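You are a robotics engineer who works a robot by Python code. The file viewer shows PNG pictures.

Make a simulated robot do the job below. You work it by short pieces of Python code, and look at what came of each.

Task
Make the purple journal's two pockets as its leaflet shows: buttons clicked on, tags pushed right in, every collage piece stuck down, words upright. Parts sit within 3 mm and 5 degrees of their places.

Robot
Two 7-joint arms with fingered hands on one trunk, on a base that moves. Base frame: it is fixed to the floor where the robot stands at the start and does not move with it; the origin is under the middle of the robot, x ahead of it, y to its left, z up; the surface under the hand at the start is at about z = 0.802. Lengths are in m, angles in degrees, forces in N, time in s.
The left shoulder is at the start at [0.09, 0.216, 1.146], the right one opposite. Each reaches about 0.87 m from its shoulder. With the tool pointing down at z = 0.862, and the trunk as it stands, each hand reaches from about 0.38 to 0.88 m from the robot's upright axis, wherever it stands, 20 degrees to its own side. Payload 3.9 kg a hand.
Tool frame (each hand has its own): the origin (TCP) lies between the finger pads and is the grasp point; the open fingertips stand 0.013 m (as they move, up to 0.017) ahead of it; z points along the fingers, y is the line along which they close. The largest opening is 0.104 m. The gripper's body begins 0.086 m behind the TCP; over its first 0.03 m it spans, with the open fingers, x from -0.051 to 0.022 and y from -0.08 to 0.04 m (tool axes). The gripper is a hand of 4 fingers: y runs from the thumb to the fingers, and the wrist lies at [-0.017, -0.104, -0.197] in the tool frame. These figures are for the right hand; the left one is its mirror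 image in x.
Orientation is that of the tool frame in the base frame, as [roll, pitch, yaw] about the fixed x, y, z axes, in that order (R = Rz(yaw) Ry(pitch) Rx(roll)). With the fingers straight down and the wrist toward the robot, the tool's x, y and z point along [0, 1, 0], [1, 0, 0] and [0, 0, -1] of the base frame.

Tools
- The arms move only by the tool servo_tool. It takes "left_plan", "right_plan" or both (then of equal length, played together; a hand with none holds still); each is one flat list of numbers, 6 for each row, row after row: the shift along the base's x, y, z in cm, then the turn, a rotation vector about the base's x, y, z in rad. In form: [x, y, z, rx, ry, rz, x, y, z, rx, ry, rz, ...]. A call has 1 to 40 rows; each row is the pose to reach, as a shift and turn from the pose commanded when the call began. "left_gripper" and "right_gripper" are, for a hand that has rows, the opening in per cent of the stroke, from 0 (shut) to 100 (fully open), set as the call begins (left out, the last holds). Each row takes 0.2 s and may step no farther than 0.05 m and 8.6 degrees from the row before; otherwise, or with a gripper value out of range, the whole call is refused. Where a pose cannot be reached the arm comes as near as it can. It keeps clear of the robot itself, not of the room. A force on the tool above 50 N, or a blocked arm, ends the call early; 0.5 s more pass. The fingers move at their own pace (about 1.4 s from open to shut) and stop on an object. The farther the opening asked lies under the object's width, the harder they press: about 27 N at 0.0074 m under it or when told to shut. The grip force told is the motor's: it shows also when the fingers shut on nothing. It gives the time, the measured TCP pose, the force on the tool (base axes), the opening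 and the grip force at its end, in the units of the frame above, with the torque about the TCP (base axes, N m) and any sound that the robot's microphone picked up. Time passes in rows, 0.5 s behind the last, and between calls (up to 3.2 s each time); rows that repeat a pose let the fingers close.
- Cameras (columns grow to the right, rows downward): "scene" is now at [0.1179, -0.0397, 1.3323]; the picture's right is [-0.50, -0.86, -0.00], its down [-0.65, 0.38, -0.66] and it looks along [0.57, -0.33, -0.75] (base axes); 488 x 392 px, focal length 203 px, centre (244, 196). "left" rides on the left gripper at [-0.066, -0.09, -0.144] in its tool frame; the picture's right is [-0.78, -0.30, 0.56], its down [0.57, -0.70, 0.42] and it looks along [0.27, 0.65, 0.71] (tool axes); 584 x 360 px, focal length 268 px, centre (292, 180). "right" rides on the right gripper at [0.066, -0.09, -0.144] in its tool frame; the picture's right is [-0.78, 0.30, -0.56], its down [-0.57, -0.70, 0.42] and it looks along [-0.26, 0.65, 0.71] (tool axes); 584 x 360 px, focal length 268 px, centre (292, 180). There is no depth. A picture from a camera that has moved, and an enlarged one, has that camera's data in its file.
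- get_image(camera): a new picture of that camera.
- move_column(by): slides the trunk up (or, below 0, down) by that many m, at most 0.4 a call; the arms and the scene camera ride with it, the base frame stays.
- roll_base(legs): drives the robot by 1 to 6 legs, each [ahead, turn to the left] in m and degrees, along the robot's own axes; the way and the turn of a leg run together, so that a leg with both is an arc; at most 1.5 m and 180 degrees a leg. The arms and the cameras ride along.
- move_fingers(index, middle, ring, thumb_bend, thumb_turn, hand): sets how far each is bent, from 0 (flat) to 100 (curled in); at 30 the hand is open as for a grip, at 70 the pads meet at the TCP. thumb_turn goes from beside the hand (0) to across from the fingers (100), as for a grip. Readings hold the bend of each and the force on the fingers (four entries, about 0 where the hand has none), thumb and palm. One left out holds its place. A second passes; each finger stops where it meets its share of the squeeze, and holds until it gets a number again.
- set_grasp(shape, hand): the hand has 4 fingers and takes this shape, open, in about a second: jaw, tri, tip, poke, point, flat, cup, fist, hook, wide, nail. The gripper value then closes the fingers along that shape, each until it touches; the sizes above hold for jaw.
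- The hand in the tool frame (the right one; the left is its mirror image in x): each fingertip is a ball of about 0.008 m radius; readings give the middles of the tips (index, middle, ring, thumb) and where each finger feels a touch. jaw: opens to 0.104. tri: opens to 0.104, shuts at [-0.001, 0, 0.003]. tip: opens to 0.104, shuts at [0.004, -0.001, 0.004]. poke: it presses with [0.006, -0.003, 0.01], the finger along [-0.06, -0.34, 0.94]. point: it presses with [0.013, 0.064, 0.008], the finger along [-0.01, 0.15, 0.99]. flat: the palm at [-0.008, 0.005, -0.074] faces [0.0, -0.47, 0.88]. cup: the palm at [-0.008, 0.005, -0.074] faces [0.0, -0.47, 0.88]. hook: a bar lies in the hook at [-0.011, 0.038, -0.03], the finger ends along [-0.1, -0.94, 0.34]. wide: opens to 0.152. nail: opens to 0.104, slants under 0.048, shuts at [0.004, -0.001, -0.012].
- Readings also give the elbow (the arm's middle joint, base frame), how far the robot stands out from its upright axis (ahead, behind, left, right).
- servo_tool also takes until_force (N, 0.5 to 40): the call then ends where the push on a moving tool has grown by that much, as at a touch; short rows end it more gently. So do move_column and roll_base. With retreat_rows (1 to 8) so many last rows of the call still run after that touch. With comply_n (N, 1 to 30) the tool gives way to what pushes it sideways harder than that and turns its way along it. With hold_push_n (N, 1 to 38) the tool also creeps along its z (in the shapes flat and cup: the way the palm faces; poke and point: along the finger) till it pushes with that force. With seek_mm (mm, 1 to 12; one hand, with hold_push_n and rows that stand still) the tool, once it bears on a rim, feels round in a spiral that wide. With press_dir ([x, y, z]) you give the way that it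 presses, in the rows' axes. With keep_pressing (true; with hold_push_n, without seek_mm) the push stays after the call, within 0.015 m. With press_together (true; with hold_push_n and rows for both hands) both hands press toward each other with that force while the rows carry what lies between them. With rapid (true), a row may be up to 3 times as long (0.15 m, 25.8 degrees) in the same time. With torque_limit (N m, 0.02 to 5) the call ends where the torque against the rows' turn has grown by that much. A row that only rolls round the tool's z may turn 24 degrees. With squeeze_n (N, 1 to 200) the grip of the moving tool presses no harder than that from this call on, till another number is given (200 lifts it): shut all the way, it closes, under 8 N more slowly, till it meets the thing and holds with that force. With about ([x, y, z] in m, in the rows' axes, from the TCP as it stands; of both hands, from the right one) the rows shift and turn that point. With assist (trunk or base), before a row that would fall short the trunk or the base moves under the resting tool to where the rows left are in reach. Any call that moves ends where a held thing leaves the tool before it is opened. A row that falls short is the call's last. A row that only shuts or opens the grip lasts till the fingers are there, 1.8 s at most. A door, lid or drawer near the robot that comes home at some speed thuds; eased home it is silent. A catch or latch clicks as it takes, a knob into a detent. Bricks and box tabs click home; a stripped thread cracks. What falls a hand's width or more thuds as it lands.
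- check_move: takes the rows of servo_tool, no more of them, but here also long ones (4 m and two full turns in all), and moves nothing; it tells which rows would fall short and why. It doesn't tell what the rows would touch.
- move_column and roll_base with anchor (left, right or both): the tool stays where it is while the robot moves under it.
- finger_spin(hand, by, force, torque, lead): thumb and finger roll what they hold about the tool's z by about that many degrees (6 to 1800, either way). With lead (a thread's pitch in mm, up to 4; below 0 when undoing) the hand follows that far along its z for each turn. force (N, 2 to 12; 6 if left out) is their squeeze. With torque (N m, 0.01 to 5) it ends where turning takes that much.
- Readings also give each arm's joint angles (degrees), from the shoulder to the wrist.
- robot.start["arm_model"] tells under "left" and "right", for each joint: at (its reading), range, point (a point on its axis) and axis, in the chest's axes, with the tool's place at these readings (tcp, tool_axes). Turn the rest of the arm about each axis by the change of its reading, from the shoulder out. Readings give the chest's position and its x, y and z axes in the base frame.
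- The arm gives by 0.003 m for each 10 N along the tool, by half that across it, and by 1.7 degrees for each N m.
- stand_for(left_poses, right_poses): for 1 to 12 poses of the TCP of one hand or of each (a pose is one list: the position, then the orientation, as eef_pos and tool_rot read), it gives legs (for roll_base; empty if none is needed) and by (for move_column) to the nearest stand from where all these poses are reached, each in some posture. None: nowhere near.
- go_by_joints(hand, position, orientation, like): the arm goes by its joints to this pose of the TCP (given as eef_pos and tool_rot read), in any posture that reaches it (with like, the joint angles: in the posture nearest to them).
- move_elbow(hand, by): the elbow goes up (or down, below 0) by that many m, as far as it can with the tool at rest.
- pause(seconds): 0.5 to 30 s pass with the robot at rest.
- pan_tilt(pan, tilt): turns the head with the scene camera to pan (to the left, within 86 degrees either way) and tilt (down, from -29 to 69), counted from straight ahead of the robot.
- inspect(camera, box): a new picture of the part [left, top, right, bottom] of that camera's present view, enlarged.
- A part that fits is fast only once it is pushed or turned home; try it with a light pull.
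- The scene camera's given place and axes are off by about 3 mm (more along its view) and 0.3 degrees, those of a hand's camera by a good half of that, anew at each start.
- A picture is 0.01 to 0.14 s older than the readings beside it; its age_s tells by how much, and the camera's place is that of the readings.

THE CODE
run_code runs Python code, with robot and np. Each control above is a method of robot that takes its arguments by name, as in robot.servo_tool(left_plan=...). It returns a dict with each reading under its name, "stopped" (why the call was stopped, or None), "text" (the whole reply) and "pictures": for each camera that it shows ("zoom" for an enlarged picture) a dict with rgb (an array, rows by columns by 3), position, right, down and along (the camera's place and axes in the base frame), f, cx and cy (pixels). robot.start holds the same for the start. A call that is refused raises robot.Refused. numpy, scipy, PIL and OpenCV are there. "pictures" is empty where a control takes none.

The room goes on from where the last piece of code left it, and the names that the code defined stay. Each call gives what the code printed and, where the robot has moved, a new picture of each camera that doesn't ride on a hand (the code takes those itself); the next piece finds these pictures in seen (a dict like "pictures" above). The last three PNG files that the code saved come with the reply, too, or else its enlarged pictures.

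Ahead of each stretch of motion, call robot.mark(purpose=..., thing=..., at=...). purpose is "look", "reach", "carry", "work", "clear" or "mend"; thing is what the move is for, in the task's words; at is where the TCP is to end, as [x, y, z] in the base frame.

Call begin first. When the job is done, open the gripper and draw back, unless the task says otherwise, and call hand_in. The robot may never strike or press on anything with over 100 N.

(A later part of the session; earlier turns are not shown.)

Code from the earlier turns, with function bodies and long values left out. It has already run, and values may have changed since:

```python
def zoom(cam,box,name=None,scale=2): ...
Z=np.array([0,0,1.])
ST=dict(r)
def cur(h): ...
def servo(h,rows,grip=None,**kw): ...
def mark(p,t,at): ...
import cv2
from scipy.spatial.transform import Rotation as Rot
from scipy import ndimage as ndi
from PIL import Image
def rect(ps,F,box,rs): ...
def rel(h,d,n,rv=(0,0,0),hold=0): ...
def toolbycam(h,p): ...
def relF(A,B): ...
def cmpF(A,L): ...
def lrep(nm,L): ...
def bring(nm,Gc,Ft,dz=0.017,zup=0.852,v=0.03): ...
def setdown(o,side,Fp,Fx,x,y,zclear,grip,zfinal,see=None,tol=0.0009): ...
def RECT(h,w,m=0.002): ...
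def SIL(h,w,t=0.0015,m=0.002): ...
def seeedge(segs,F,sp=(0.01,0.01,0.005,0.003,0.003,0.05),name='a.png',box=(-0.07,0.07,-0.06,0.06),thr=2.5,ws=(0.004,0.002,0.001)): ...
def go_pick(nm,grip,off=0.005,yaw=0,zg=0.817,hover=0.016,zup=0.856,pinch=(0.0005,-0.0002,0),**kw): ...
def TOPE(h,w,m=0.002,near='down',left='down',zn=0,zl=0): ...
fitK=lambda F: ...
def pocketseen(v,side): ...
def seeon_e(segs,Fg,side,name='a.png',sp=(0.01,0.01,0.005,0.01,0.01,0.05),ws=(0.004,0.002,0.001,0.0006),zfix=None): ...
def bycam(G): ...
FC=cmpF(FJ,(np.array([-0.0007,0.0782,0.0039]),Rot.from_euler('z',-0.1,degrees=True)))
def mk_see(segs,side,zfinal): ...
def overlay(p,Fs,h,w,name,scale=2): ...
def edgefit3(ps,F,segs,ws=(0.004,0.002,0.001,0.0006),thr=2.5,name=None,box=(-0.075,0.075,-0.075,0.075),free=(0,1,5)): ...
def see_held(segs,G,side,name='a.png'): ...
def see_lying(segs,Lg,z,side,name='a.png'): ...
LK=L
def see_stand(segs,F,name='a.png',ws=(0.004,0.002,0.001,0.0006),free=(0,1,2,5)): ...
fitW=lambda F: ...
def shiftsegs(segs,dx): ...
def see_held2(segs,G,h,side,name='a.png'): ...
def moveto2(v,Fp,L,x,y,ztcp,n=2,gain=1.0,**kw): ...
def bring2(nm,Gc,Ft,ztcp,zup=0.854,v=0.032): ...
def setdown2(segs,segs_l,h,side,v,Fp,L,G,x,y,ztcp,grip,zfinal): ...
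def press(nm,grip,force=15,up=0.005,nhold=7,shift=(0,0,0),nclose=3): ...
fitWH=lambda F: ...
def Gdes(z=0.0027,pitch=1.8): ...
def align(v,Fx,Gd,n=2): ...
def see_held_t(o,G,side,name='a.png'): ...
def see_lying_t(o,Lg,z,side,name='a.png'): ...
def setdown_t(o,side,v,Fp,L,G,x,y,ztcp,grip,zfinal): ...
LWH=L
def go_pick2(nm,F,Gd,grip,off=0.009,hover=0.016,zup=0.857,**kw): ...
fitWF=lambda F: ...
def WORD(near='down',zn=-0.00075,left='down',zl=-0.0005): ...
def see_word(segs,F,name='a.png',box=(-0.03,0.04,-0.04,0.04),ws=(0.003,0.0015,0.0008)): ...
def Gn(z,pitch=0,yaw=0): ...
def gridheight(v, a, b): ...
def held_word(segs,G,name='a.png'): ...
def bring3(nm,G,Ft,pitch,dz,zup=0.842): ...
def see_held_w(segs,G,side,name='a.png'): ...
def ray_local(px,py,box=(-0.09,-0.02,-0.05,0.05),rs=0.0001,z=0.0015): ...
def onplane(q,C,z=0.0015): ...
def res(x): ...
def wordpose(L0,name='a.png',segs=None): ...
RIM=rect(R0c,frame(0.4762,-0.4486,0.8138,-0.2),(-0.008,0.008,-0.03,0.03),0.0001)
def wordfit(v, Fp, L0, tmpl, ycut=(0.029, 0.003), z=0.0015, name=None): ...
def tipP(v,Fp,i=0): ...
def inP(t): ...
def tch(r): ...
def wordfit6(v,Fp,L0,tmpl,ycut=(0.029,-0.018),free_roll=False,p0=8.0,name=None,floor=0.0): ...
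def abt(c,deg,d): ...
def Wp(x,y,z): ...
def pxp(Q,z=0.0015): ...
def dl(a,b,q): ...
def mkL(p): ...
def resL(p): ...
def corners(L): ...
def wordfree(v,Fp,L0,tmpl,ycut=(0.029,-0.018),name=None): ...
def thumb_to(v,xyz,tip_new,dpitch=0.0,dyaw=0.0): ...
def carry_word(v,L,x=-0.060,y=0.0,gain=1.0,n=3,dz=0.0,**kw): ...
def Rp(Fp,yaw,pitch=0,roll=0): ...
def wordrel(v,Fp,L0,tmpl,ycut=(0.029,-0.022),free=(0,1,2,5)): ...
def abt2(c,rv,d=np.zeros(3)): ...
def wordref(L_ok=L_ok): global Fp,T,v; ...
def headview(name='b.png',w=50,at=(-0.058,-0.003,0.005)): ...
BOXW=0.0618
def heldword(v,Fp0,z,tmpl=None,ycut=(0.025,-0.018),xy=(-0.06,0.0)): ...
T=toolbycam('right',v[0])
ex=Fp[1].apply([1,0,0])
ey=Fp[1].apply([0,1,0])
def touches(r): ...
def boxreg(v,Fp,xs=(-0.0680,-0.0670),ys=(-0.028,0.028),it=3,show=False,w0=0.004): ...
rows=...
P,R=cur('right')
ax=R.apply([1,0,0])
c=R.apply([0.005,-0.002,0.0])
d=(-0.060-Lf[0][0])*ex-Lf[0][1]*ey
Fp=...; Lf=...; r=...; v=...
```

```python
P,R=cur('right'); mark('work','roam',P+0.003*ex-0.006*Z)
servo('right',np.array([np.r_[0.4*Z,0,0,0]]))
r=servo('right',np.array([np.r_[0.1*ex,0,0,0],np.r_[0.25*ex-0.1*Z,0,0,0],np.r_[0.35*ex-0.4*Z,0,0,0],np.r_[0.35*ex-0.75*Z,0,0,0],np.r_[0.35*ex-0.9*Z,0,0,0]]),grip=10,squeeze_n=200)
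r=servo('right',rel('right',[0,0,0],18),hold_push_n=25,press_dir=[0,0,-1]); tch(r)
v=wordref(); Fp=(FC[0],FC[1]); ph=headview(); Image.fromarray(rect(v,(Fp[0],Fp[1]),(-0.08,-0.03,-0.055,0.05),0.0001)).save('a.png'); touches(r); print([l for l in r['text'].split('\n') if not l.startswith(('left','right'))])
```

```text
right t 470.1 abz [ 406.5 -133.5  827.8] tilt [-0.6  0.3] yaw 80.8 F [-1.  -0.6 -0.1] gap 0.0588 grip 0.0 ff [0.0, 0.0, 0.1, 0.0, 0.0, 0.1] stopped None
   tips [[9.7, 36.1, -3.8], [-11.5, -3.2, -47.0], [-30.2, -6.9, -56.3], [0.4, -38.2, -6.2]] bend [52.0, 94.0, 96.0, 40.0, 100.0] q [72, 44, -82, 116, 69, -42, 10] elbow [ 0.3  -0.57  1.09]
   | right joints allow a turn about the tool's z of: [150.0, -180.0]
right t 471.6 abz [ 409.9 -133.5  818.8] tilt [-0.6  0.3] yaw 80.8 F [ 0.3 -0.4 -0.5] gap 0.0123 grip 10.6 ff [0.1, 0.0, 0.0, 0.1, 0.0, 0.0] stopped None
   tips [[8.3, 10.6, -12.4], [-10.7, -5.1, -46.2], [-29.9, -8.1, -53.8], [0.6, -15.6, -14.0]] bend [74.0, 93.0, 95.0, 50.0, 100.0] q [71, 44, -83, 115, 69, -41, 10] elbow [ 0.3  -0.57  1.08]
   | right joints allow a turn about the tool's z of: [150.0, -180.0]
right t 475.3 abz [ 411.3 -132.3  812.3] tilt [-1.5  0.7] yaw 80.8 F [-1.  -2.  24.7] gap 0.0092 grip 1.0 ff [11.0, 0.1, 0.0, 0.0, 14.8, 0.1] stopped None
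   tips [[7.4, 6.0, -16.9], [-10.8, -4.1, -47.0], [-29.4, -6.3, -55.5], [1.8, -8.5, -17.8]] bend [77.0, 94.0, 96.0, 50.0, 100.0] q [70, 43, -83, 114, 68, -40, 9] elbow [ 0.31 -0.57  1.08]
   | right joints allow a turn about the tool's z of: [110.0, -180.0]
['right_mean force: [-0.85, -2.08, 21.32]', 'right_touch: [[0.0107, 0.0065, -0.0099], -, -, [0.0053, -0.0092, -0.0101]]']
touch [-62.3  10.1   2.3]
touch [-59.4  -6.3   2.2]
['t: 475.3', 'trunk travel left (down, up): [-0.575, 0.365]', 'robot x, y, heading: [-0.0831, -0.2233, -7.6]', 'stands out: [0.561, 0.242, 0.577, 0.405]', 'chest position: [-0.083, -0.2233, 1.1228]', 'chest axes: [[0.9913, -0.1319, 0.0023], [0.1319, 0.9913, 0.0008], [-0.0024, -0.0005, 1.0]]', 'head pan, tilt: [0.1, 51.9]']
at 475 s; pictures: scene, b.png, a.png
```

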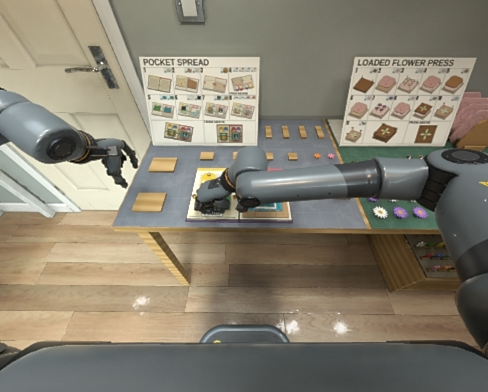

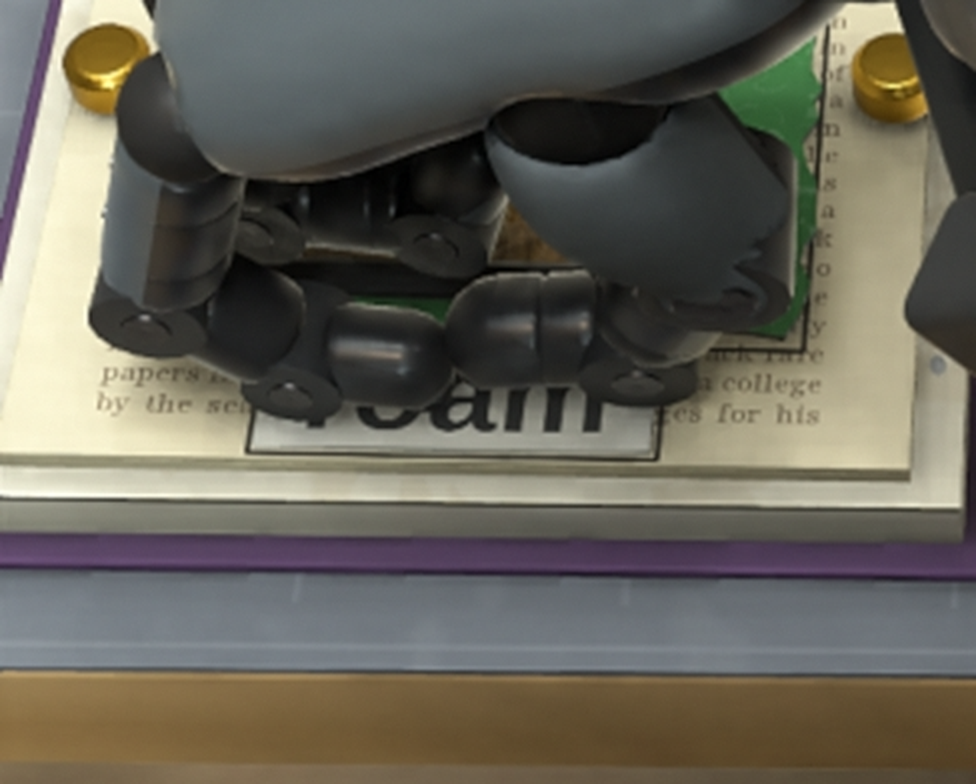

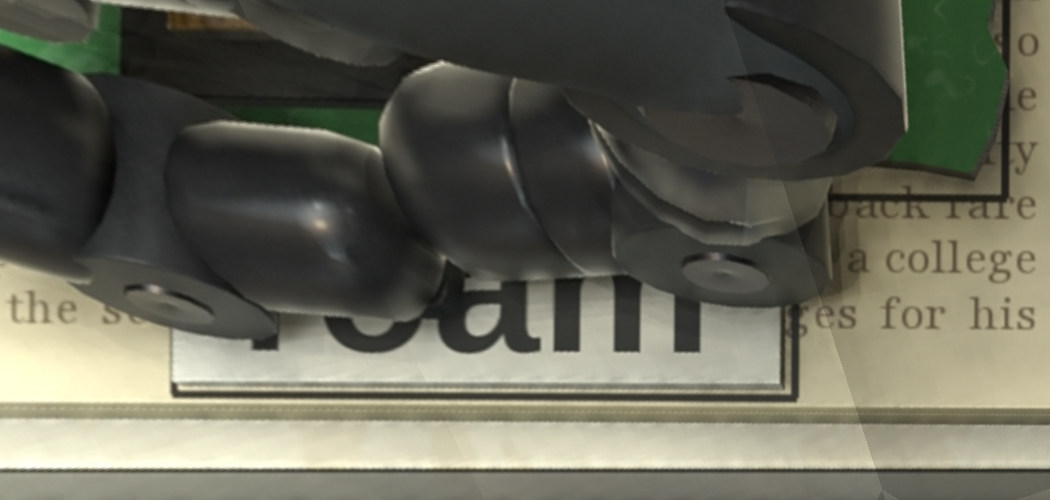

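```python
P,R=cur('right'); mark('work','roam',P+0.012*Z)
servo('right',np.array([np.r_[1.2*Z,0,0,0],np.r_[2.2*Z,0,0,0]]))
P,R=cur('right'); dz=0.8262-P[2]; print(dz)
servo('right',np.array([np.r_[(dz*100*k)*Z-0.15*ex*k,0,0,0] for k in (0.9,1.2,1.1,1)]),grip=55)
def boxreg2(v,Fp,it=3):
    # as boxreg, but the scale from the hand's known height is kept, and only the near line and the left line are used
    rs=0.00005
    for k in range(it):
        box=(-0.074,-0.064,-0.037,0.037); im=rect(v,Fp,box,rs).astype(float).mean(2)
    return Fp
v=wordref(); Fp=boxreg(v,(FC[0],FC[1]),xs=(-0.0689,-0.0683),show=True); Lq=wordfit(v,Fp,(np.array([-0.06,0,0.0015]),Rot.identity()),RIM,ycut=(0.025,-0.018)); Lf=wordrel(v,Fp,Lq,RIM,ycut=(0.025,-0.018))
Image.fromarray(rect(v,Fp,(-0.08,-0.03,-0.055,0.05),0.0001)).save('a.png'); print('tips',np.round([tipP(v,Fp,i)*1000 for i in (0,3)],1).tolist())
```

```text
right t 476.2 abz [ 409.3 -134.1  820.5] tilt [-0.5  0.4] yaw 80.8 F [-0.   0.9  0.9] gap 0.0093 grip 0.0 ff [0.0, 0.0, 0.0, 0.0, 0.0, 0.0] stopped None
   tips [[8.0, 12.3, -11.9], [-11.0, -4.1, -46.2], [-30.4, -7.4, -54.0], [-0.4, -13.9, -12.6]] bend [74.0, 93.0, 95.0, 50.0, 100.0] q [71, 44, -82, 115, 69, -42, 9] elbow [ 0.3  -0.57  1.08]
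   | right joints allow a turn about the tool's z of: [150.0, -180.0]
0.005700000000000038
right t 477.1 abz [ 408.3 -132.4  827.1] tilt [-0.6  0.3] yaw 80.8 F [-0.4 -0.6  0.1] gap 0.0569 grip 0.1 ff [0.0, 0.0, 0.0, 0.0, 0.1, 0.0] stopped None
   tips [[9.9, 35.3, -5.9], [-10.6, -4.1, -44.5], [-30.4, -7.4, -54.0], [-0.4, -36.5, -7.1]] bend [54.0, 93.0, 95.0, 40.0, 100.0] q [71, 44, -82, 116, 69, -42, 10] elbow [ 0.3  -0.57  1.09]
   | right joints allow a turn about the tool's z of: [150.0, -180.0]
[  0.51 -68.81  32.15 -29.88]
[ -0.   -69.    30.91 -30.89]
[  0.  -69.   30.9 -30.9]
ncc 0.99 word [-60.4   0.    1.5] [0. 0. 0.]
res 0.0481 word [-60.3    0.13   1.35] [0.   0.   0.02]
tips [[-58.5, 35.2, 12.6], [-58.8, -37.3, 13.1]]
at 477 s; pictures: scene, a.png
```

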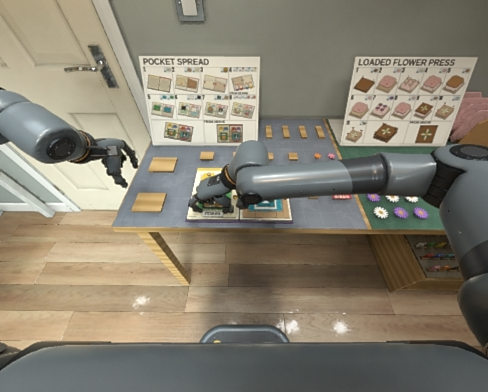

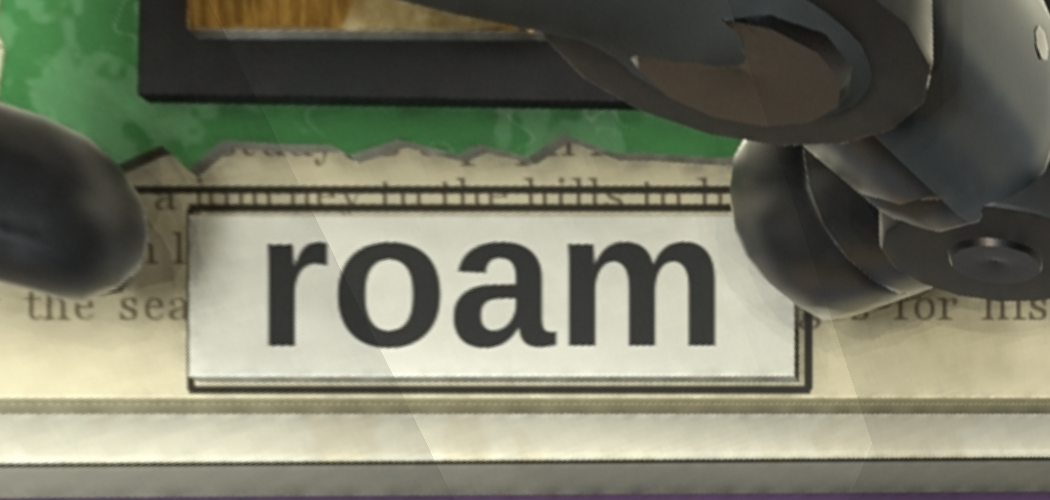

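```python
def wordnow(tmpl=None,name='a.png'):
    global v,Fp,Lf
    tmpl=RIM if tmpl is None else tmpl
    v=wordref(); Fp=boxreg(v,Fp,xs=(-0.0689,-0.0683),w0=0.0025); Lq=wordfit(v,Fp,(np.array([-0.06,0,0.0015]),Rot.identity()),tmpl,ycut=(0.025,-0.015)); Lf=Lq
    Image.fromarray(rect(v,Fp,(-0.08,-0.03,-0.055,0.05),0.0001)).save(name); print('tips',np.round([tipP(v,Fp,i)*1000 for i in (0,3)],1).tolist(),'TCP',np.round(relF(Fp,T)[0]*1000,1))
th0=zoom('right',[240,255,310,315])['rgb']
P,R=cur('right'); mark('work','roam',P-0.003*Z+0.006*ey)
r=servo('right',np.array([np.r_[-0.2*Z+0.1*ey,0,0,0],np.r_[-0.29*Z+0.25*ey,0,0,0],np.r_[-0.29*Z+0.42*ey,0,0,0],np.r_[-0.29*Z+0.54*ey,0,0,0],np.r_[-0.29*Z+0.61*ey,0,0,0],np.r_[-0.29*Z+0.61*ey,0,0,0]])); tch(r)
wordnow(); touches(r); th1=zoom('right',[240,255,310,315])['rgb']; Image.fromarray(np.hstack([th0,th1])).save('b.png')
```

```text
right t 478.5 abz [ 409.8 -128.8  823.2] tilt [-0.6  0.3] yaw 80.8 F [-0.1 -1.4  2.4] gap 0.0569 grip 0.1 ff [0.0, 0.0, 0.0, 0.1, 2.5, 0.0] stopped None
   tips [[9.9, 35.3, -5.9], [-10.6, -4.1, -44.5], [-30.4, -7.4, -54.0], [0.3, -38.0, -6.7]] bend [53.0, 93.0, 95.0, 40.0, 100.0] q [71, 43, -82, 115, 69, -42, 10] elbow [ 0.31 -0.57  1.08]
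   | right joints allow a turn about the tool's z of: [150.0, -180.0]
['right_touch: [-, -, -, [0.006, -0.0365, 0.003]]']
ncc 0.99 word [-60.4   0.1   1.5] [0. 0. 0.]
tips [[-58.2, 41.3, 9.6], [-59.4, -32.6, 9.8]] TCP [-53.5   5.    3.4]
touch [-64.8 -30.3   0.1]
at 479 s; pictures: scene, a.png, b.png
```

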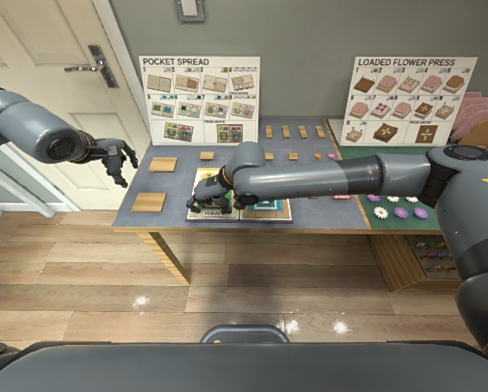

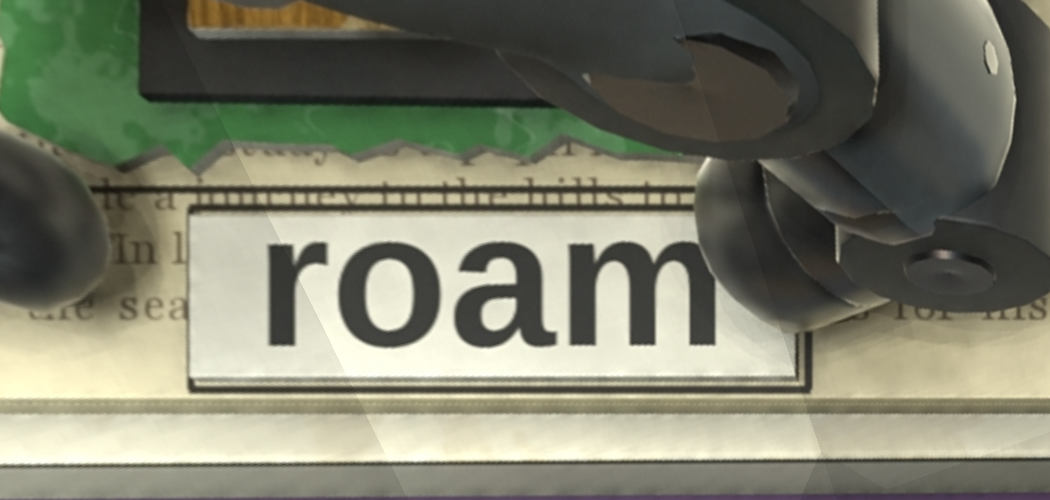

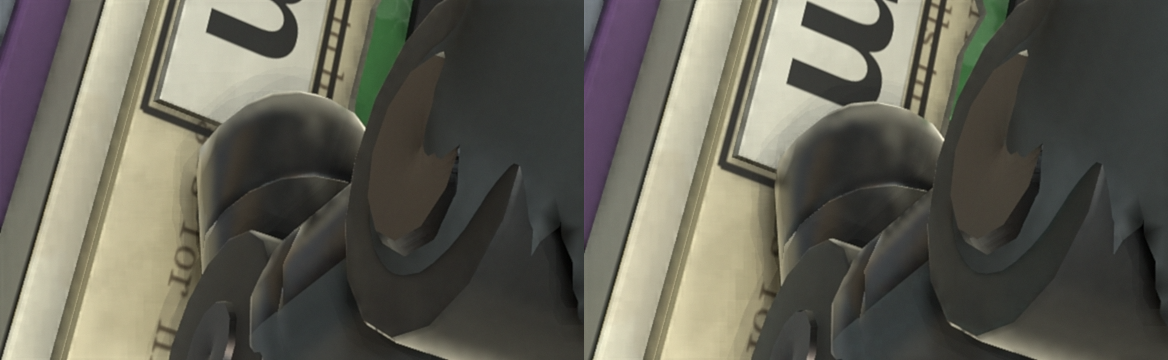

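```python
r=servo('right',np.array([np.r_[0.08*Z,0,0,0],np.r_[0.13*Z+0.03*ey,0,0,0],np.r_[0.13*Z+0.03*ey,0,0,0],np.r_[0.13*Z+0.03*ey,0,0,0]])); tch(r)
wordnow(); touches(r); th1=zoom('right',[240,255,310,315])['rgb']; Image.fromarray(np.hstack([th0,th1])).save('b.png')
```

```text
right t 479.4 abz [ 408.9 -126.5  823.6] tilt [-0.6  0.3] yaw 80.8 F [-0.1 -0.8  0.2] gap 0.0571 grip 0.0 ff [0.0, 0.1, 0.1, 0.0, 0.0, 0.1] stopped None
   tips [[9.9, 35.3, -5.9], [-10.6, -4.1, -44.5], [-30.4, -7.4, -54.0], [0.1, -36.7, -6.7]] bend [53.0, 93.0, 95.0, 40.0, 100.0] q [71, 43, -82, 115, 69, -42, 10] elbow [ 0.31 -0.57  1.08]
   | right joints allow a turn about the tool's z of: [150.0, -180.0]
['right_mean force: [0.56, 0.38, 0.28]']
ncc 0.99 word [-60.4   0.3   1.5] [0.  0.  0.1]
tips [[-58.2, 41.4, 10.3], [-58.9, -31.3, 10.4]] TCP [-53.5   5.1   4. ]
at 479 s; pictures: scene, a.png, b.png
```

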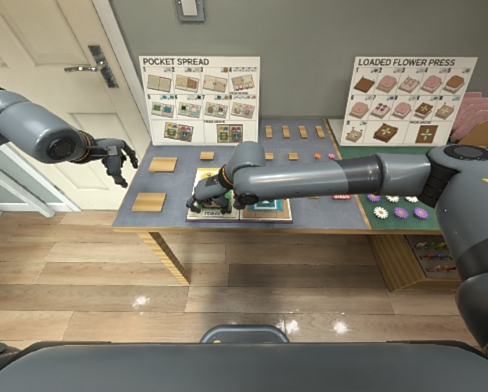

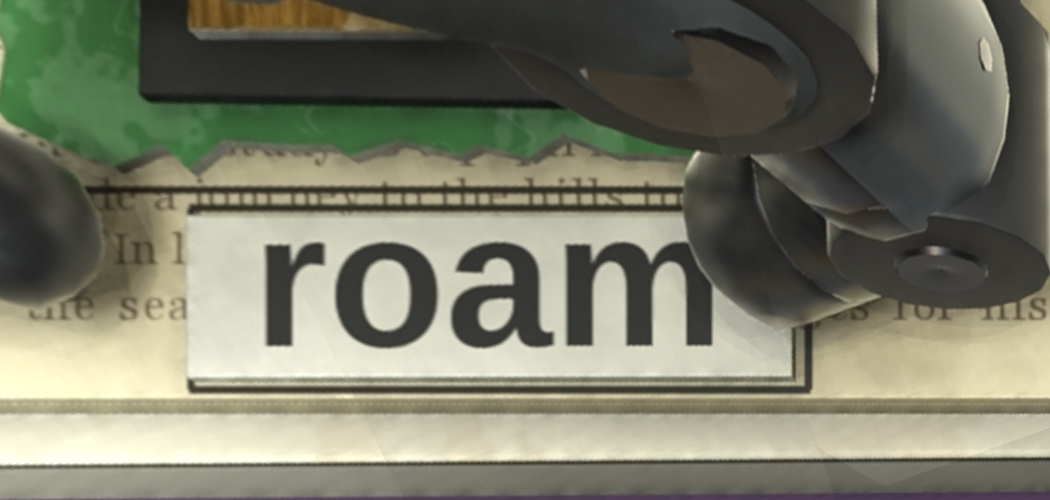

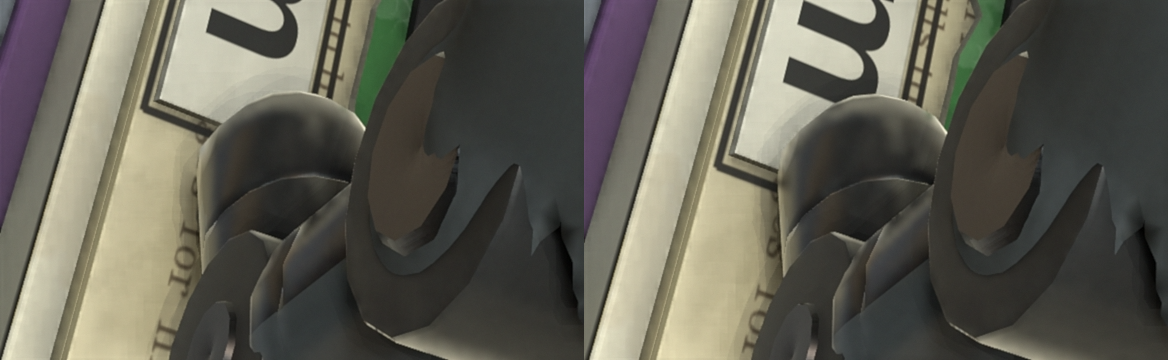

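```python
P,R=cur('right'); lrep('wheat',LWH); lrep('mat',LK)
d=0.0365*ex-0.0038*ey; mark('work','wheat photo',P+d+0.003*Z)
r=servo('right',np.array([np.r_[-0.2*ey+0.3*Z,0,0,0],np.r_[d*30*[1,1,0]-0.25*ey+0.75*Z,0,0,0],np.r_[d*85+0.75*Z,0,0,0],np.r_[d*100+0.5*Z,0,0,0],np.r_[d*100+0.31*Z,0,0,0]])); tch(r)
v=wordref(); Fp=boxreg(v,Fp,xs=(-0.0689,-0.0683),w0=0.0025,show=True); print('tips',np.round([tipP(v,Fp,i)*1000 for i in (0,3)],1).tolist())
Image.fromarray(rect(v,(Fp[0]+0.0045*Z,Fp[1]),(-0.075,0.0,-0.055,0.05),0.0001)).save('a.png'); ph=headview(at=(-0.03,0,0.005))
```

```text
wheat [-2.94 -0.12  4.18] [-0.05 -0.51 -0.53]
mat [-3.75  0.17  3.  ] [ 0.    0.   -0.99]
right t 480.7 abz [ 446.3 -129.7  828.2] tilt [-0.5  0.4] yaw 80.8 F [ 0.2  0.2 -0.4] gap 0.0571 grip 0.1 ff [0.1, 0.0, 0.0, 0.0, 0.0, 0.0] stopped None
   tips [[9.9, 35.3, -5.9], [-10.6, -4.1, -44.5], [-30.4, -7.4, -54.0], [0.1, -36.7, -6.7]] bend [53.0, 93.0, 95.0, 40.0, 100.0] q [72, 41, -80, 108, 77, -42, 2] elbow [ 0.31 -0.56  1.09]
   | right joints allow a turn about the tool's z of: [160.0, -170.0]
[]
[  0.02 -67.57  30.77 -31.04]
[ -0.  -69.   30.9 -30.9]
[  0.  -69.   30.9 -30.9]
tips [[-21.6, 38.3, 13.4], [-22.4, -34.4, 13.6]]
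at 481 s; pictures: scene, a.png, b.png
```

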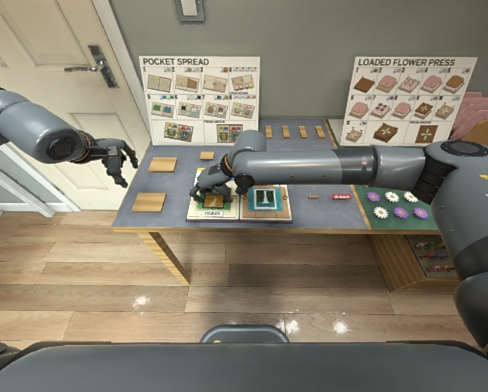

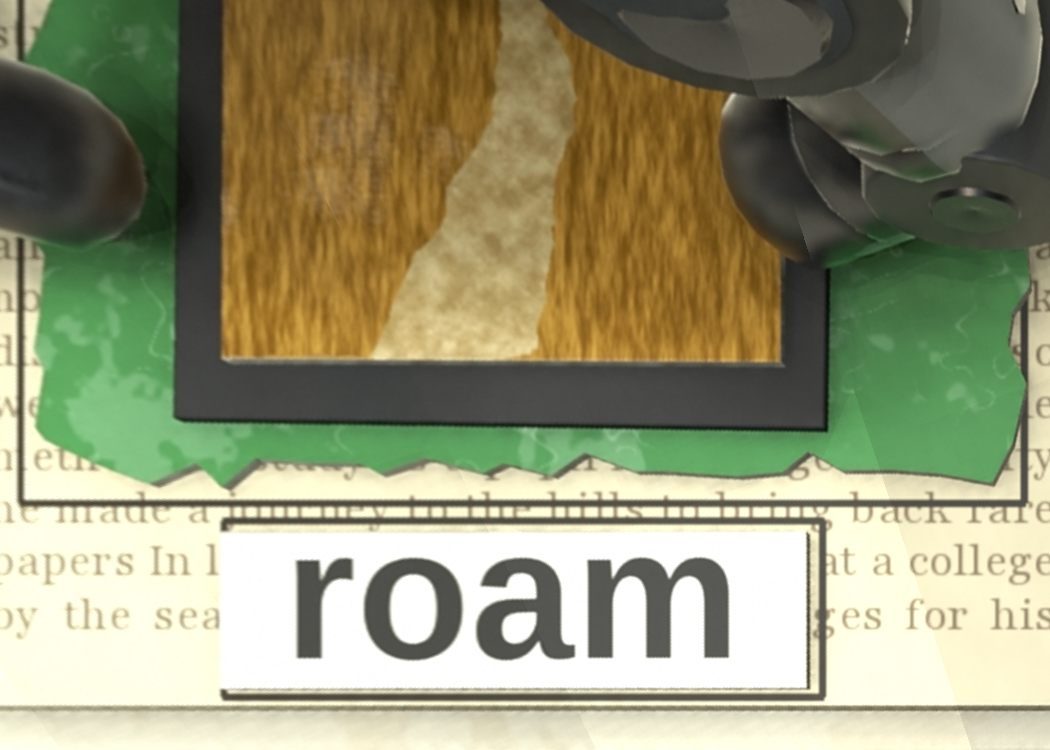

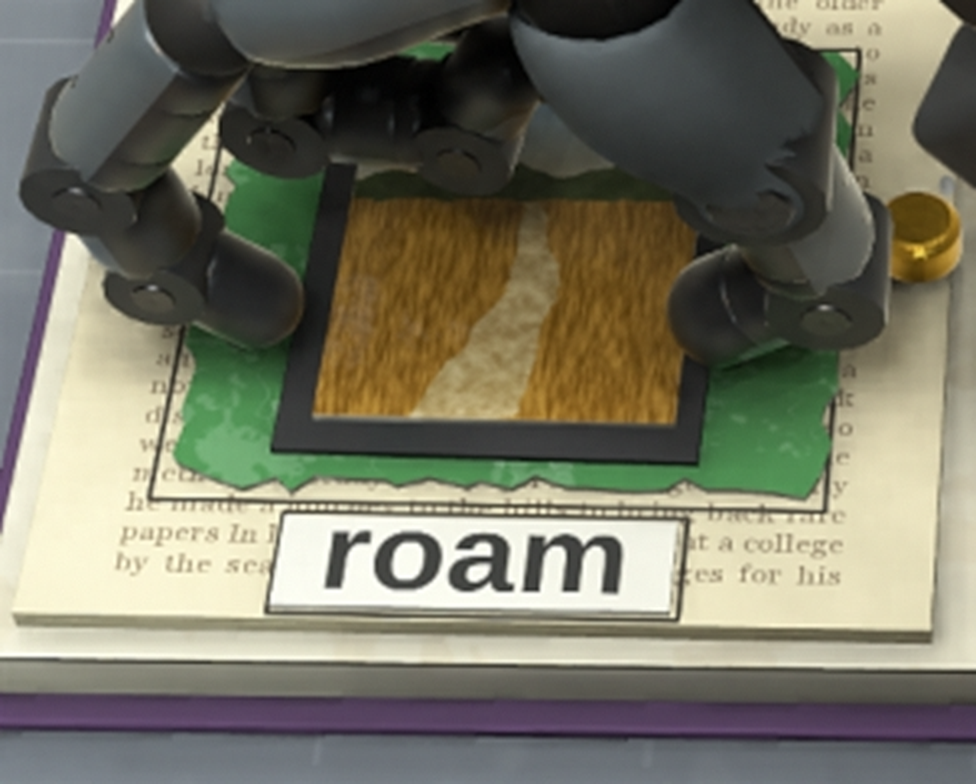

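```python
BX=(-0.075,0.0,-0.055,0.05)
def layers(v,Fp): return {n:rect(v,(Fp[0]+z*Z,Fp[1]),BX,0.0001).mean(2).astype(np.float32) for n,z in (('photo',0.0044),('mat',0.003),('green',0.0015),('pocket',0.0))}
RG={'photo':(-0.036,-0.012,-0.015,0.022),'mat':(-0.0435,-0.0385,0.026,0.036),'green':(-0.047,-0.035,0.035,0.0445),'pocket':(-0.068,-0.053,0.034,0.049)}
def shift(A,B,rg):
    r0,r1=int((BX[1]-rg[1])/1e-4),int((BX[1]-rg[0])/1e-4); c0,c1=int((BX[3]-rg[3])/1e-4),int((BX[3]-rg[2])/1e-4); m=min(25,c0,r0)
    hp=lambda a:cv2.GaussianBlur(a,(0,0),1.5)-cv2.GaussianBlur(a,(0,0),15); A=hp(A); B=hp(B)
    cc=cv2.matchTemplate(B[r0-m:r1+m,c0-m:c1+m],A[r0:r1,c0:c1],cv2.TM_CCOEFF_NORMED); _,mx,_,(x,y)=cv2.minMaxLoc(cc); return round(mx,2),round(-(y-m)*0.1,1),round(-(x-m)*0.1,1)
LA=layers(v,Fp)
r=servo('right',np.array([np.r_[-0.04*Z+k*ey,0,0,0] for k in (0.2,0.38,0.5,0.57,0.57,0.57)])); tch(r)
v=wordref(); Fp=boxreg(v,Fp,xs=(-0.0689,-0.0683),w0=0.0025); print('tips',np.round([tipP(v,Fp,i)*1000 for i in (0,3)],1).tolist()); touches(r)
LB=layers(v,Fp); print({n:shift(LA[n],LB[n],RG[n]) for n in RG})
Image.fromarray(rect(v,(Fp[0]+0.0045*Z,Fp[1]),BX,0.0001)).save('a.png')
```

```text
right t 482.0 abz [ 445.8 -126.3  827.6] tilt [-0.6  0.3] yaw 80.8 F [-0.3  0.2  0.7] gap 0.057 grip 0.0 ff [0.0, 0.1, 0.0, 0.0, 0.4, 0.1] stopped None
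   tips [[9.9, 35.3, -5.9], [-10.6, -4.1, -44.5], [-30.4, -7.4, -54.0], [0.1, -36.7, -6.7]] bend [53.0, 93.0, 95.0, 40.0, 100.0] q [73, 40, -80, 107, 76, -42, 3] elbow [ 0.31 -0.55  1.08]
   | right joints allow a turn about the tool's z of: [160.0, -170.0]
['right_mean force: [-0.62, -0.36, 0.62]', 'right_touch: [-, -, -, [0.0046, -0.0367, 0.0034]]']
tips [[-22.5, 43.9, 13.0], [-23.2, -28.8, 13.1]]
touch [-27.6 -28.    2.9]
{'photo': (0.96, 0.0, 0.0), 'mat': (0.99, 0.0, 0.1), 'green': (0.99, 0.0, 0.1), 'pocket': (1.0, 0.0, 0.0)}
at 482 s; pictures: scene, a.png
```

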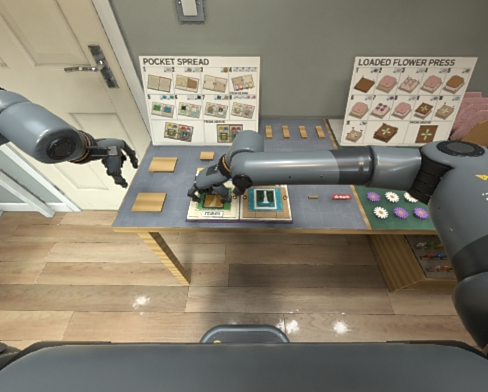

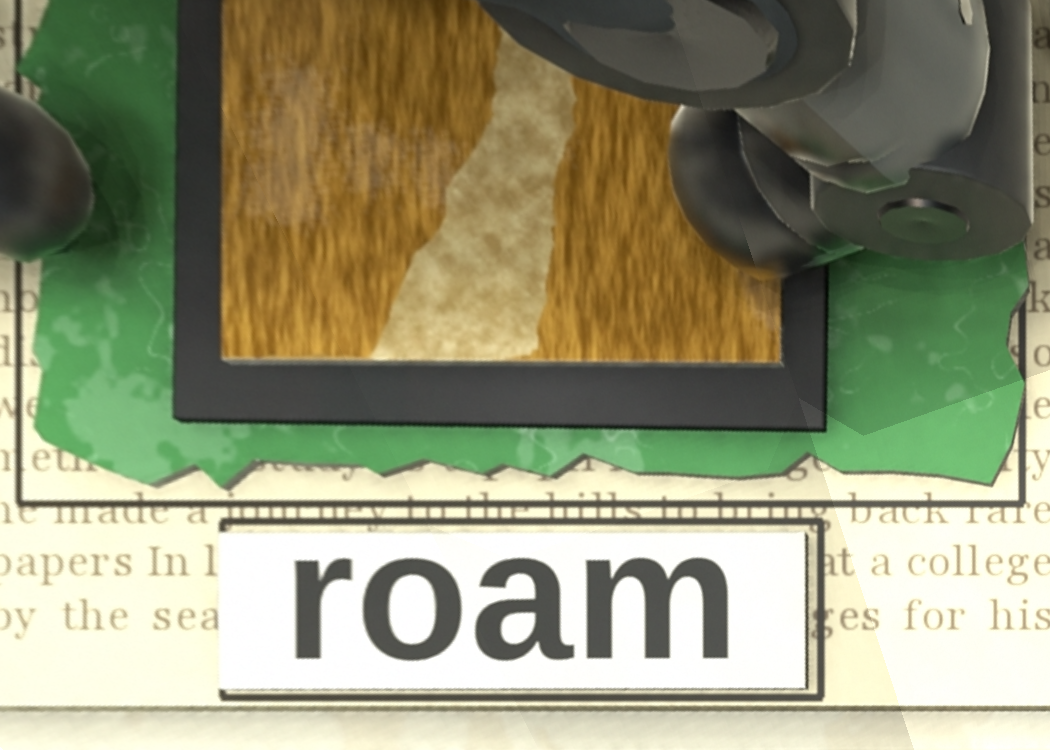

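```python
r=servo('right',np.array([np.r_[k*ey,0,0,0] for k in (0.07,0.13,0.13,0.13)])); tch(r)
v=wordref(); Fp=boxreg(v,Fp,xs=(-0.0689,-0.0683),w0=0.0025); print('tips',np.round([tipP(v,Fp,i)*1000 for i in (0,3)],1).tolist()); touches(r)
LB=layers(v,Fp); print({n:shift(LA[n],LB[n],RG[n]) for n in RG})
Image.fromarray(rect(v,(Fp[0]+0.0045*Z,Fp[1]),BX,0.0001)).save('a.png')
```

```text
right t 482.9 abz [ 445.  -124.6  828. ] tilt [-0.6  0.3] yaw 80.8 F [-0.5 -0.1  1.3] gap 0.057 grip 0.2 ff [0.1, 0.0, 0.1, 0.1, 0.6, 0.1] stopped None
   tips [[9.9, 35.3, -5.9], [-10.6, -4.1, -44.5], [-30.4, -7.4, -54.0], [0.1, -38.1, -7.4]] bend [53.0, 93.0, 95.0, 40.0, 100.0] q [73, 40, -80, 107, 76, -42, 3] elbow [ 0.31 -0.55  1.09]
   | right joints allow a turn about the tool's z of: [160.0, -170.0]
['right_mean force: [0.11, -0.24, 0.6]', 'right_touch: [-, -, -, [0.0056, -0.036, 0.0027]]']
tips [[-22.4, 44.8, 13.1], [-23.3, -29.2, 13.9]]
touch [-28.4 -26.3   3.8]
{'photo': (0.96, 0.0, 0.0), 'mat': (0.99, 0.0, 0.1), 'green': (0.98, 0.0, 0.1), 'pocket': (0.99, 0.0, 0.0)}
at 483 s; pictures: scene, a.png
```

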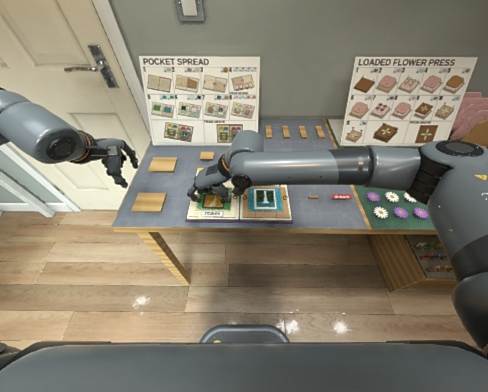

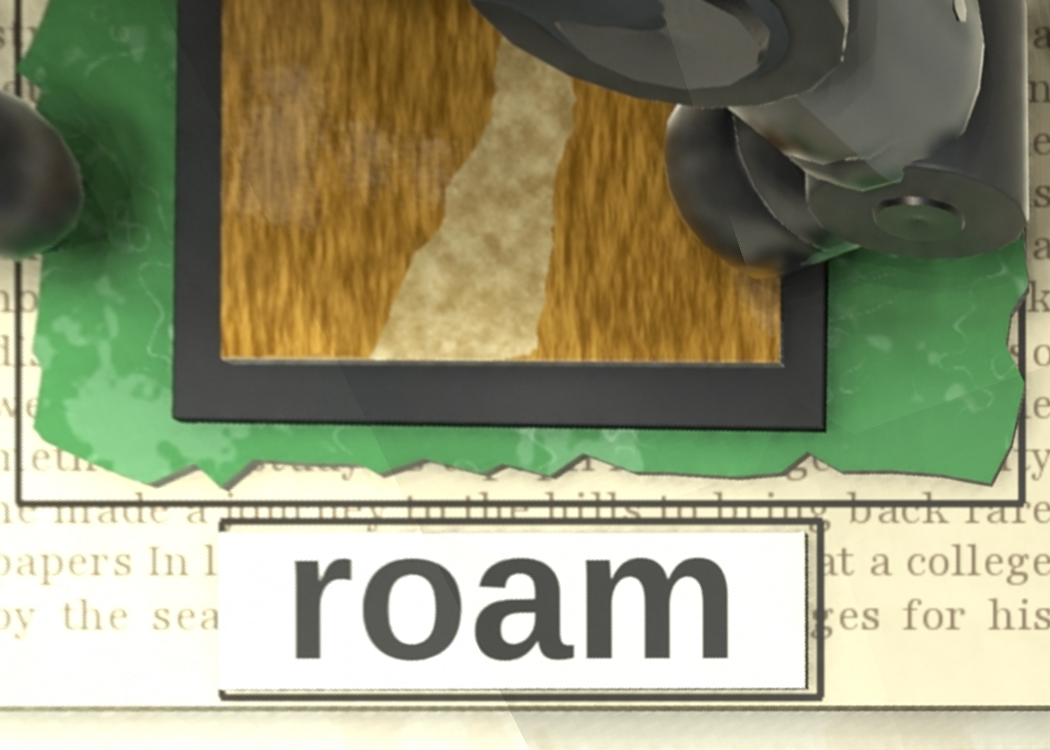

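```python
r=servo('right',np.array([np.r_[k*ey,0,0,0] for k in (0.07,0.13,0.13,0.13)])); tch(r)
v=wordref(); Fp=boxreg(v,Fp,xs=(-0.0689,-0.0683),w0=0.0025); print('tips',np.round([tipP(v,Fp,i)*1000 for i in (0,3)],1).tolist()); touches(r)
LB=layers(v,Fp); print({n:shift(LA[n],LB[n],RG[n]) for n in RG})
Image.fromarray(rect(v,(Fp[0]+0.0045*Z,Fp[1]),BX,0.0001)).save('a.png')
```

```text
right t 483.8 abz [ 446.3 -123.8  827.8] tilt [-0.5  0.3] yaw 80.8 F [-0.8  0.2  1.4] gap 0.057 grip 0.1 ff [0.1, 0.2, 0.1, 0.0, 0.9, 0.1] stopped None
   tips [[9.9, 35.3, -5.9], [-10.6, -4.1, -44.5], [-30.4, -7.4, -54.0], [0.0, -37.1, -6.8]] bend [53.0, 93.0, 95.0, 40.0, 100.0] q [73, 40, -80, 107, 76, -42, 3] elbow [ 0.31 -0.55  1.08]
   | right joints allow a turn about the tool's z of: [160.0, -170.0]
['right_mean force: [-0.58, -0.23, 1.19]', 'right_touch: [-, -, -, [0.0048, -0.0347, 0.0032]]']
tips [[-22.4, 45.8, 13.3], [-23.1, -27.3, 13.6]]
touch [-27.4 -24.1   3.6]
{'photo': (0.96, 0.0, 0.0), 'mat': (0.99, 0.0, 0.1), 'green': (0.99, 0.0, 0.1), 'pocket': (1.0, 0.0, 0.0)}
at 484 s; pictures: scene, a.png
```

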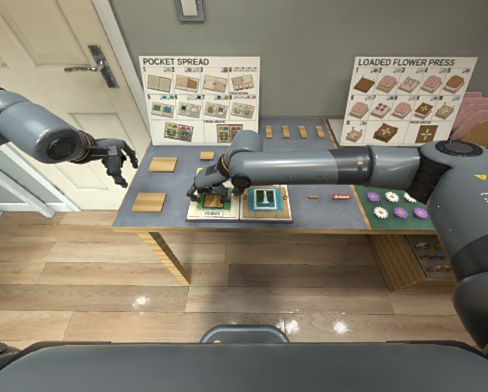

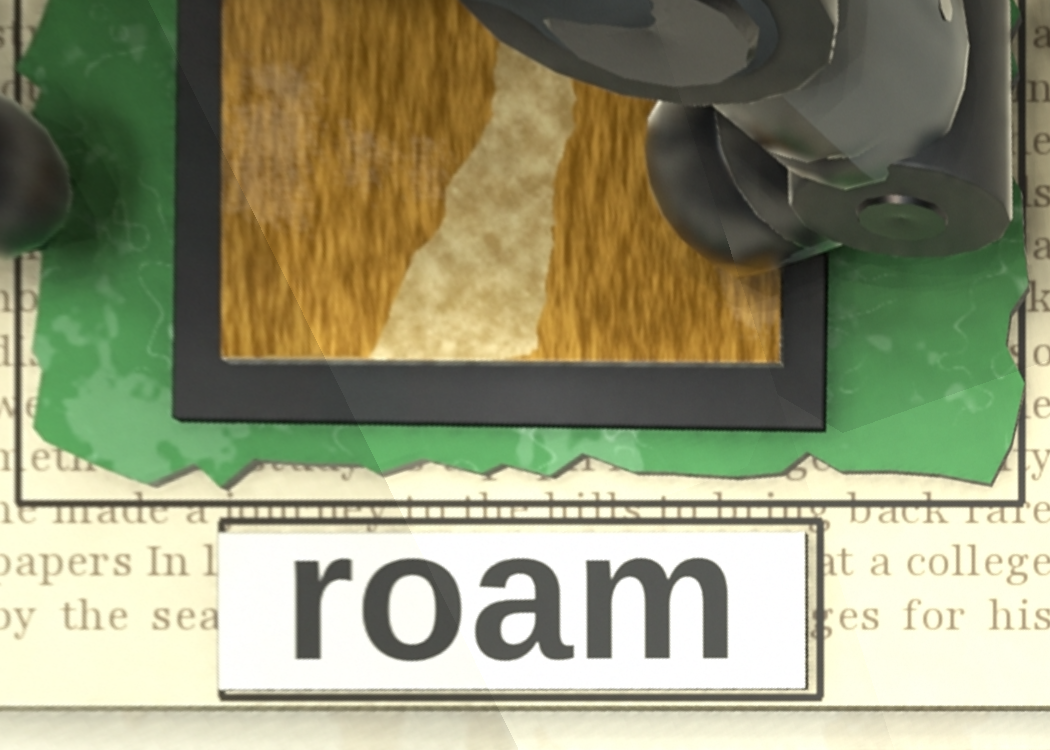

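```python
servo('right',np.array([np.r_[-0.35*ey+0.02*Z,0,0,0],np.r_[-0.55*ey,0,0,0],np.r_[-0.55*ey-0.13*Z,0,0,0]]))
v=wordref(); Fp=boxreg(v,Fp,xs=(-0.0689,-0.0683),w0=0.0025); print('tips',np.round([tipP(v,Fp,i)*1000 for i in (0,3)],1).tolist()); touches(ST); tch(ST)
```

```text
right t 484.6 abz [ 445.1 -127.4  825.7] tilt [-0.6  0.3] yaw 80.8 F [ 0.3 -0.8  0.8] gap 0.0568 grip 0.1 ff [0.0, 0.1, 0.0, 0.0, 1.1, 0.1] stopped None
   tips [[9.9, 35.3, -5.9], [-10.6, -4.1, -44.5], [-30.4, -7.4, -54.0], [1.1, -38.0, -6.9]] bend [53.0, 93.0, 95.0, 40.0, 100.0] q [72, 41, -80, 108, 76, -42, 2] elbow [ 0.31 -0.55  1.09]
   | right joints allow a turn about the tool's z of: [160.0, -170.0]
tips [[-22.2, 41.1, 12.2], [-24.1, -32.7, 12.5]]
touch [-27.1 -30.1   1.5]
['right_touch: [-, -, -, [0.0044, -0.036, 0.0042]]']
at 485 s; pictures: scene, 4231_zoom.png, 4232_zoom.png, 4233_zoom.png
```

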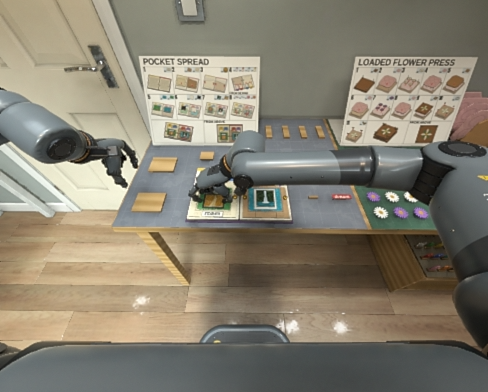

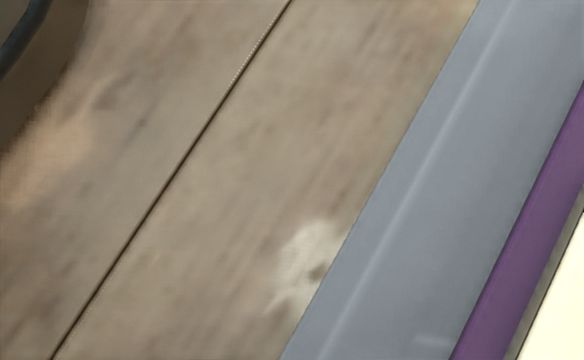

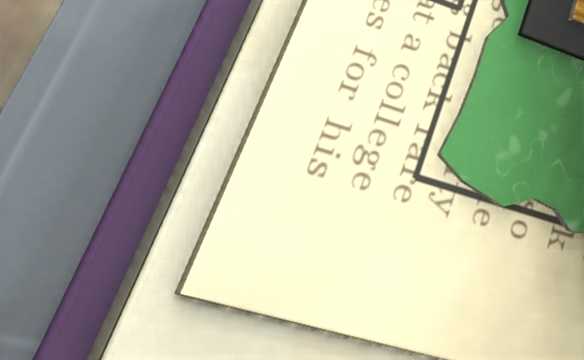

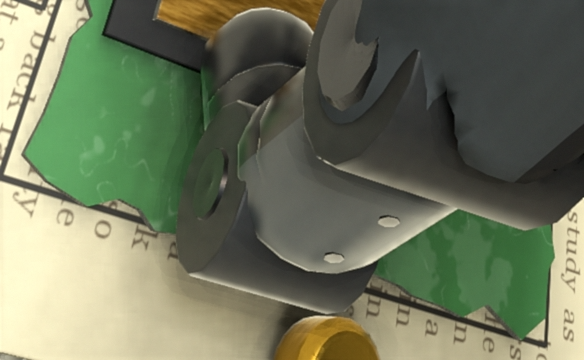

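```python
r=servo('right',np.array([np.r_[k*ey,0,0,0] for k in (0.18,0.32,0.42,0.45,0.45,0.45)])); tch(r)
v=wordref(); Fp=boxreg(v,Fp,xs=(-0.0689,-0.0683),w0=0.0025); print('tips',np.round([tipP(v,Fp,i)*1000 for i in (0,3)],1).tolist()); touches(r)
LB=layers(v,Fp); print({n:shift(LA[n],LB[n],RG[n]) for n in RG})
Image.fromarray(rect(v,(Fp[0]+0.0045*Z,Fp[1]),BX,0.0001)).save('a.png')
```

```text
right t 485.9 abz [ 445.2 -125.3  825.3] tilt [-0.5  0.3] yaw 80.7 F [ 0.5 -2.9  0.9] gap 0.0569 grip 0.1 ff [0.0, 0.0, 0.0, 0.1, 3.5, 0.1] stopped None
   tips [[9.9, 35.3, -5.9], [-10.6, -4.1, -44.5], [-30.4, -7.4, -54.0], [1.1, -38.0, -6.9]] bend [53.0, 93.0, 95.0, 40.0, 100.0] q [72, 40, -80, 107, 76, -43, 3] elbow [ 0.31 -0.55  1.09]
   | right joints allow a turn about the tool's z of: [160.0, -170.0]
['right_mean force: [-0.86, -2.72, 1.49]', 'right_touch: [-, -, -, [-0.0001, -0.0355, 0.0027]]']
tips [[-22.2, 43.7, 12.2], [-24.2, -30.1, 12.6]]
touch [-22.6 -27.7   3. ]
{'photo': (0.96, 0.0, 0.1), 'mat': (0.99, 0.0, 0.1), 'green': (0.99, 0.0, 0.1), 'pocket': (0.99, 0.0, 0.0)}
at 486 s; pictures: scene, a.png
```

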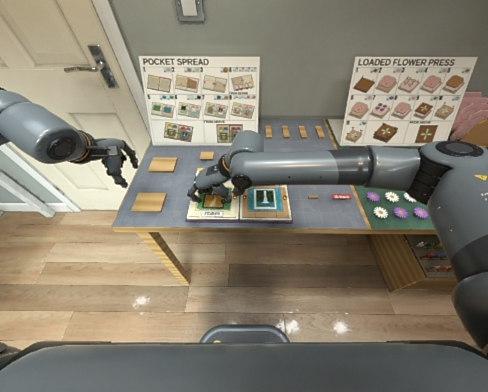

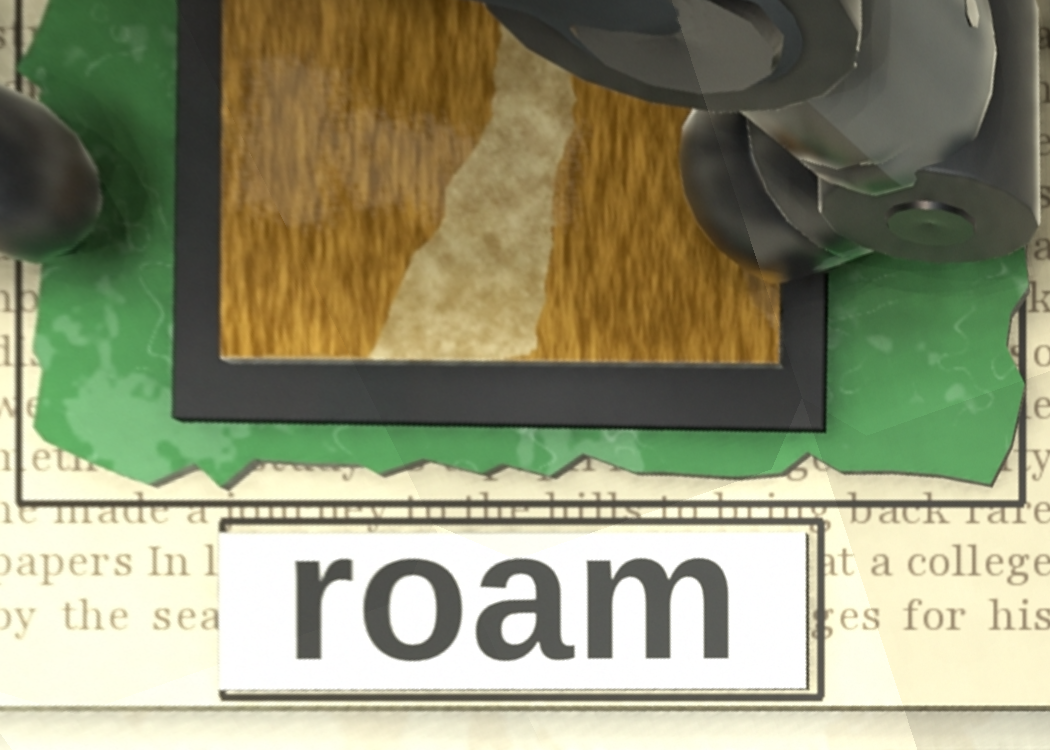

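```python
P,R=cur('right'); T=toolbycam('right',v[0]); tp=relF(Fp,T)[0]; print(np.round(tp*1000,1))
# TCP place that held the word before: (-54.3,-0.2); the commanded pose lies about 1.8 mm to the left and 0.7 mm under the measured one
d=(-0.0545-tp[0])*ex+(0.0005-tp[1]-0.0018)*ey; mark('mend','roam',P+d-0.003*Z)
r=servo('right',np.array([np.r_[-0.45*ey+0.1*Z,0,0,0],np.r_[-0.6*ey+0.5*Z-0.4*ex,0,0,0],np.r_[d*75*[1,1,0]+0.5*Z-0.15*ey,0,0,0],np.r_[d*100+0.3*Z,0,0,0],np.r_[d*100-0.02*Z,0,0,0]]))
wordnow()
```

```text
[-17.5   7.4   6. ]
right t 487.2 abz [ 408.1 -131.6  825.1] tilt [-0.6  0.3] yaw 80.8 F [-0.2 -0.3 -0.1] gap 0.0569 grip 0.1 ff [0.0, 0.0, 0.0, 0.0, 0.1, 0.0] stopped None
   tips [[9.9, 35.3, -5.9], [-10.6, -4.1, -44.5], [-30.4, -7.4, -54.0], [-0.2, -37.0, -6.5]] bend [53.0, 93.0, 95.0, 40.0, 100.0] q [71, 44, -82, 116, 69, -42, 10] elbow [ 0.3  -0.57  1.08]
   | right joints allow a turn about the tool's z of: [150.0, -180.0]
ncc 0.99 word [-60.4   0.3   1.5] [0.  0.  0.2]
tips [[-58.9, 36.7, 10.8], [-59.3, -36.3, 10.7]] TCP [-54.2   0.4   4.5]
at 487 s; pictures: scene, a.png
```

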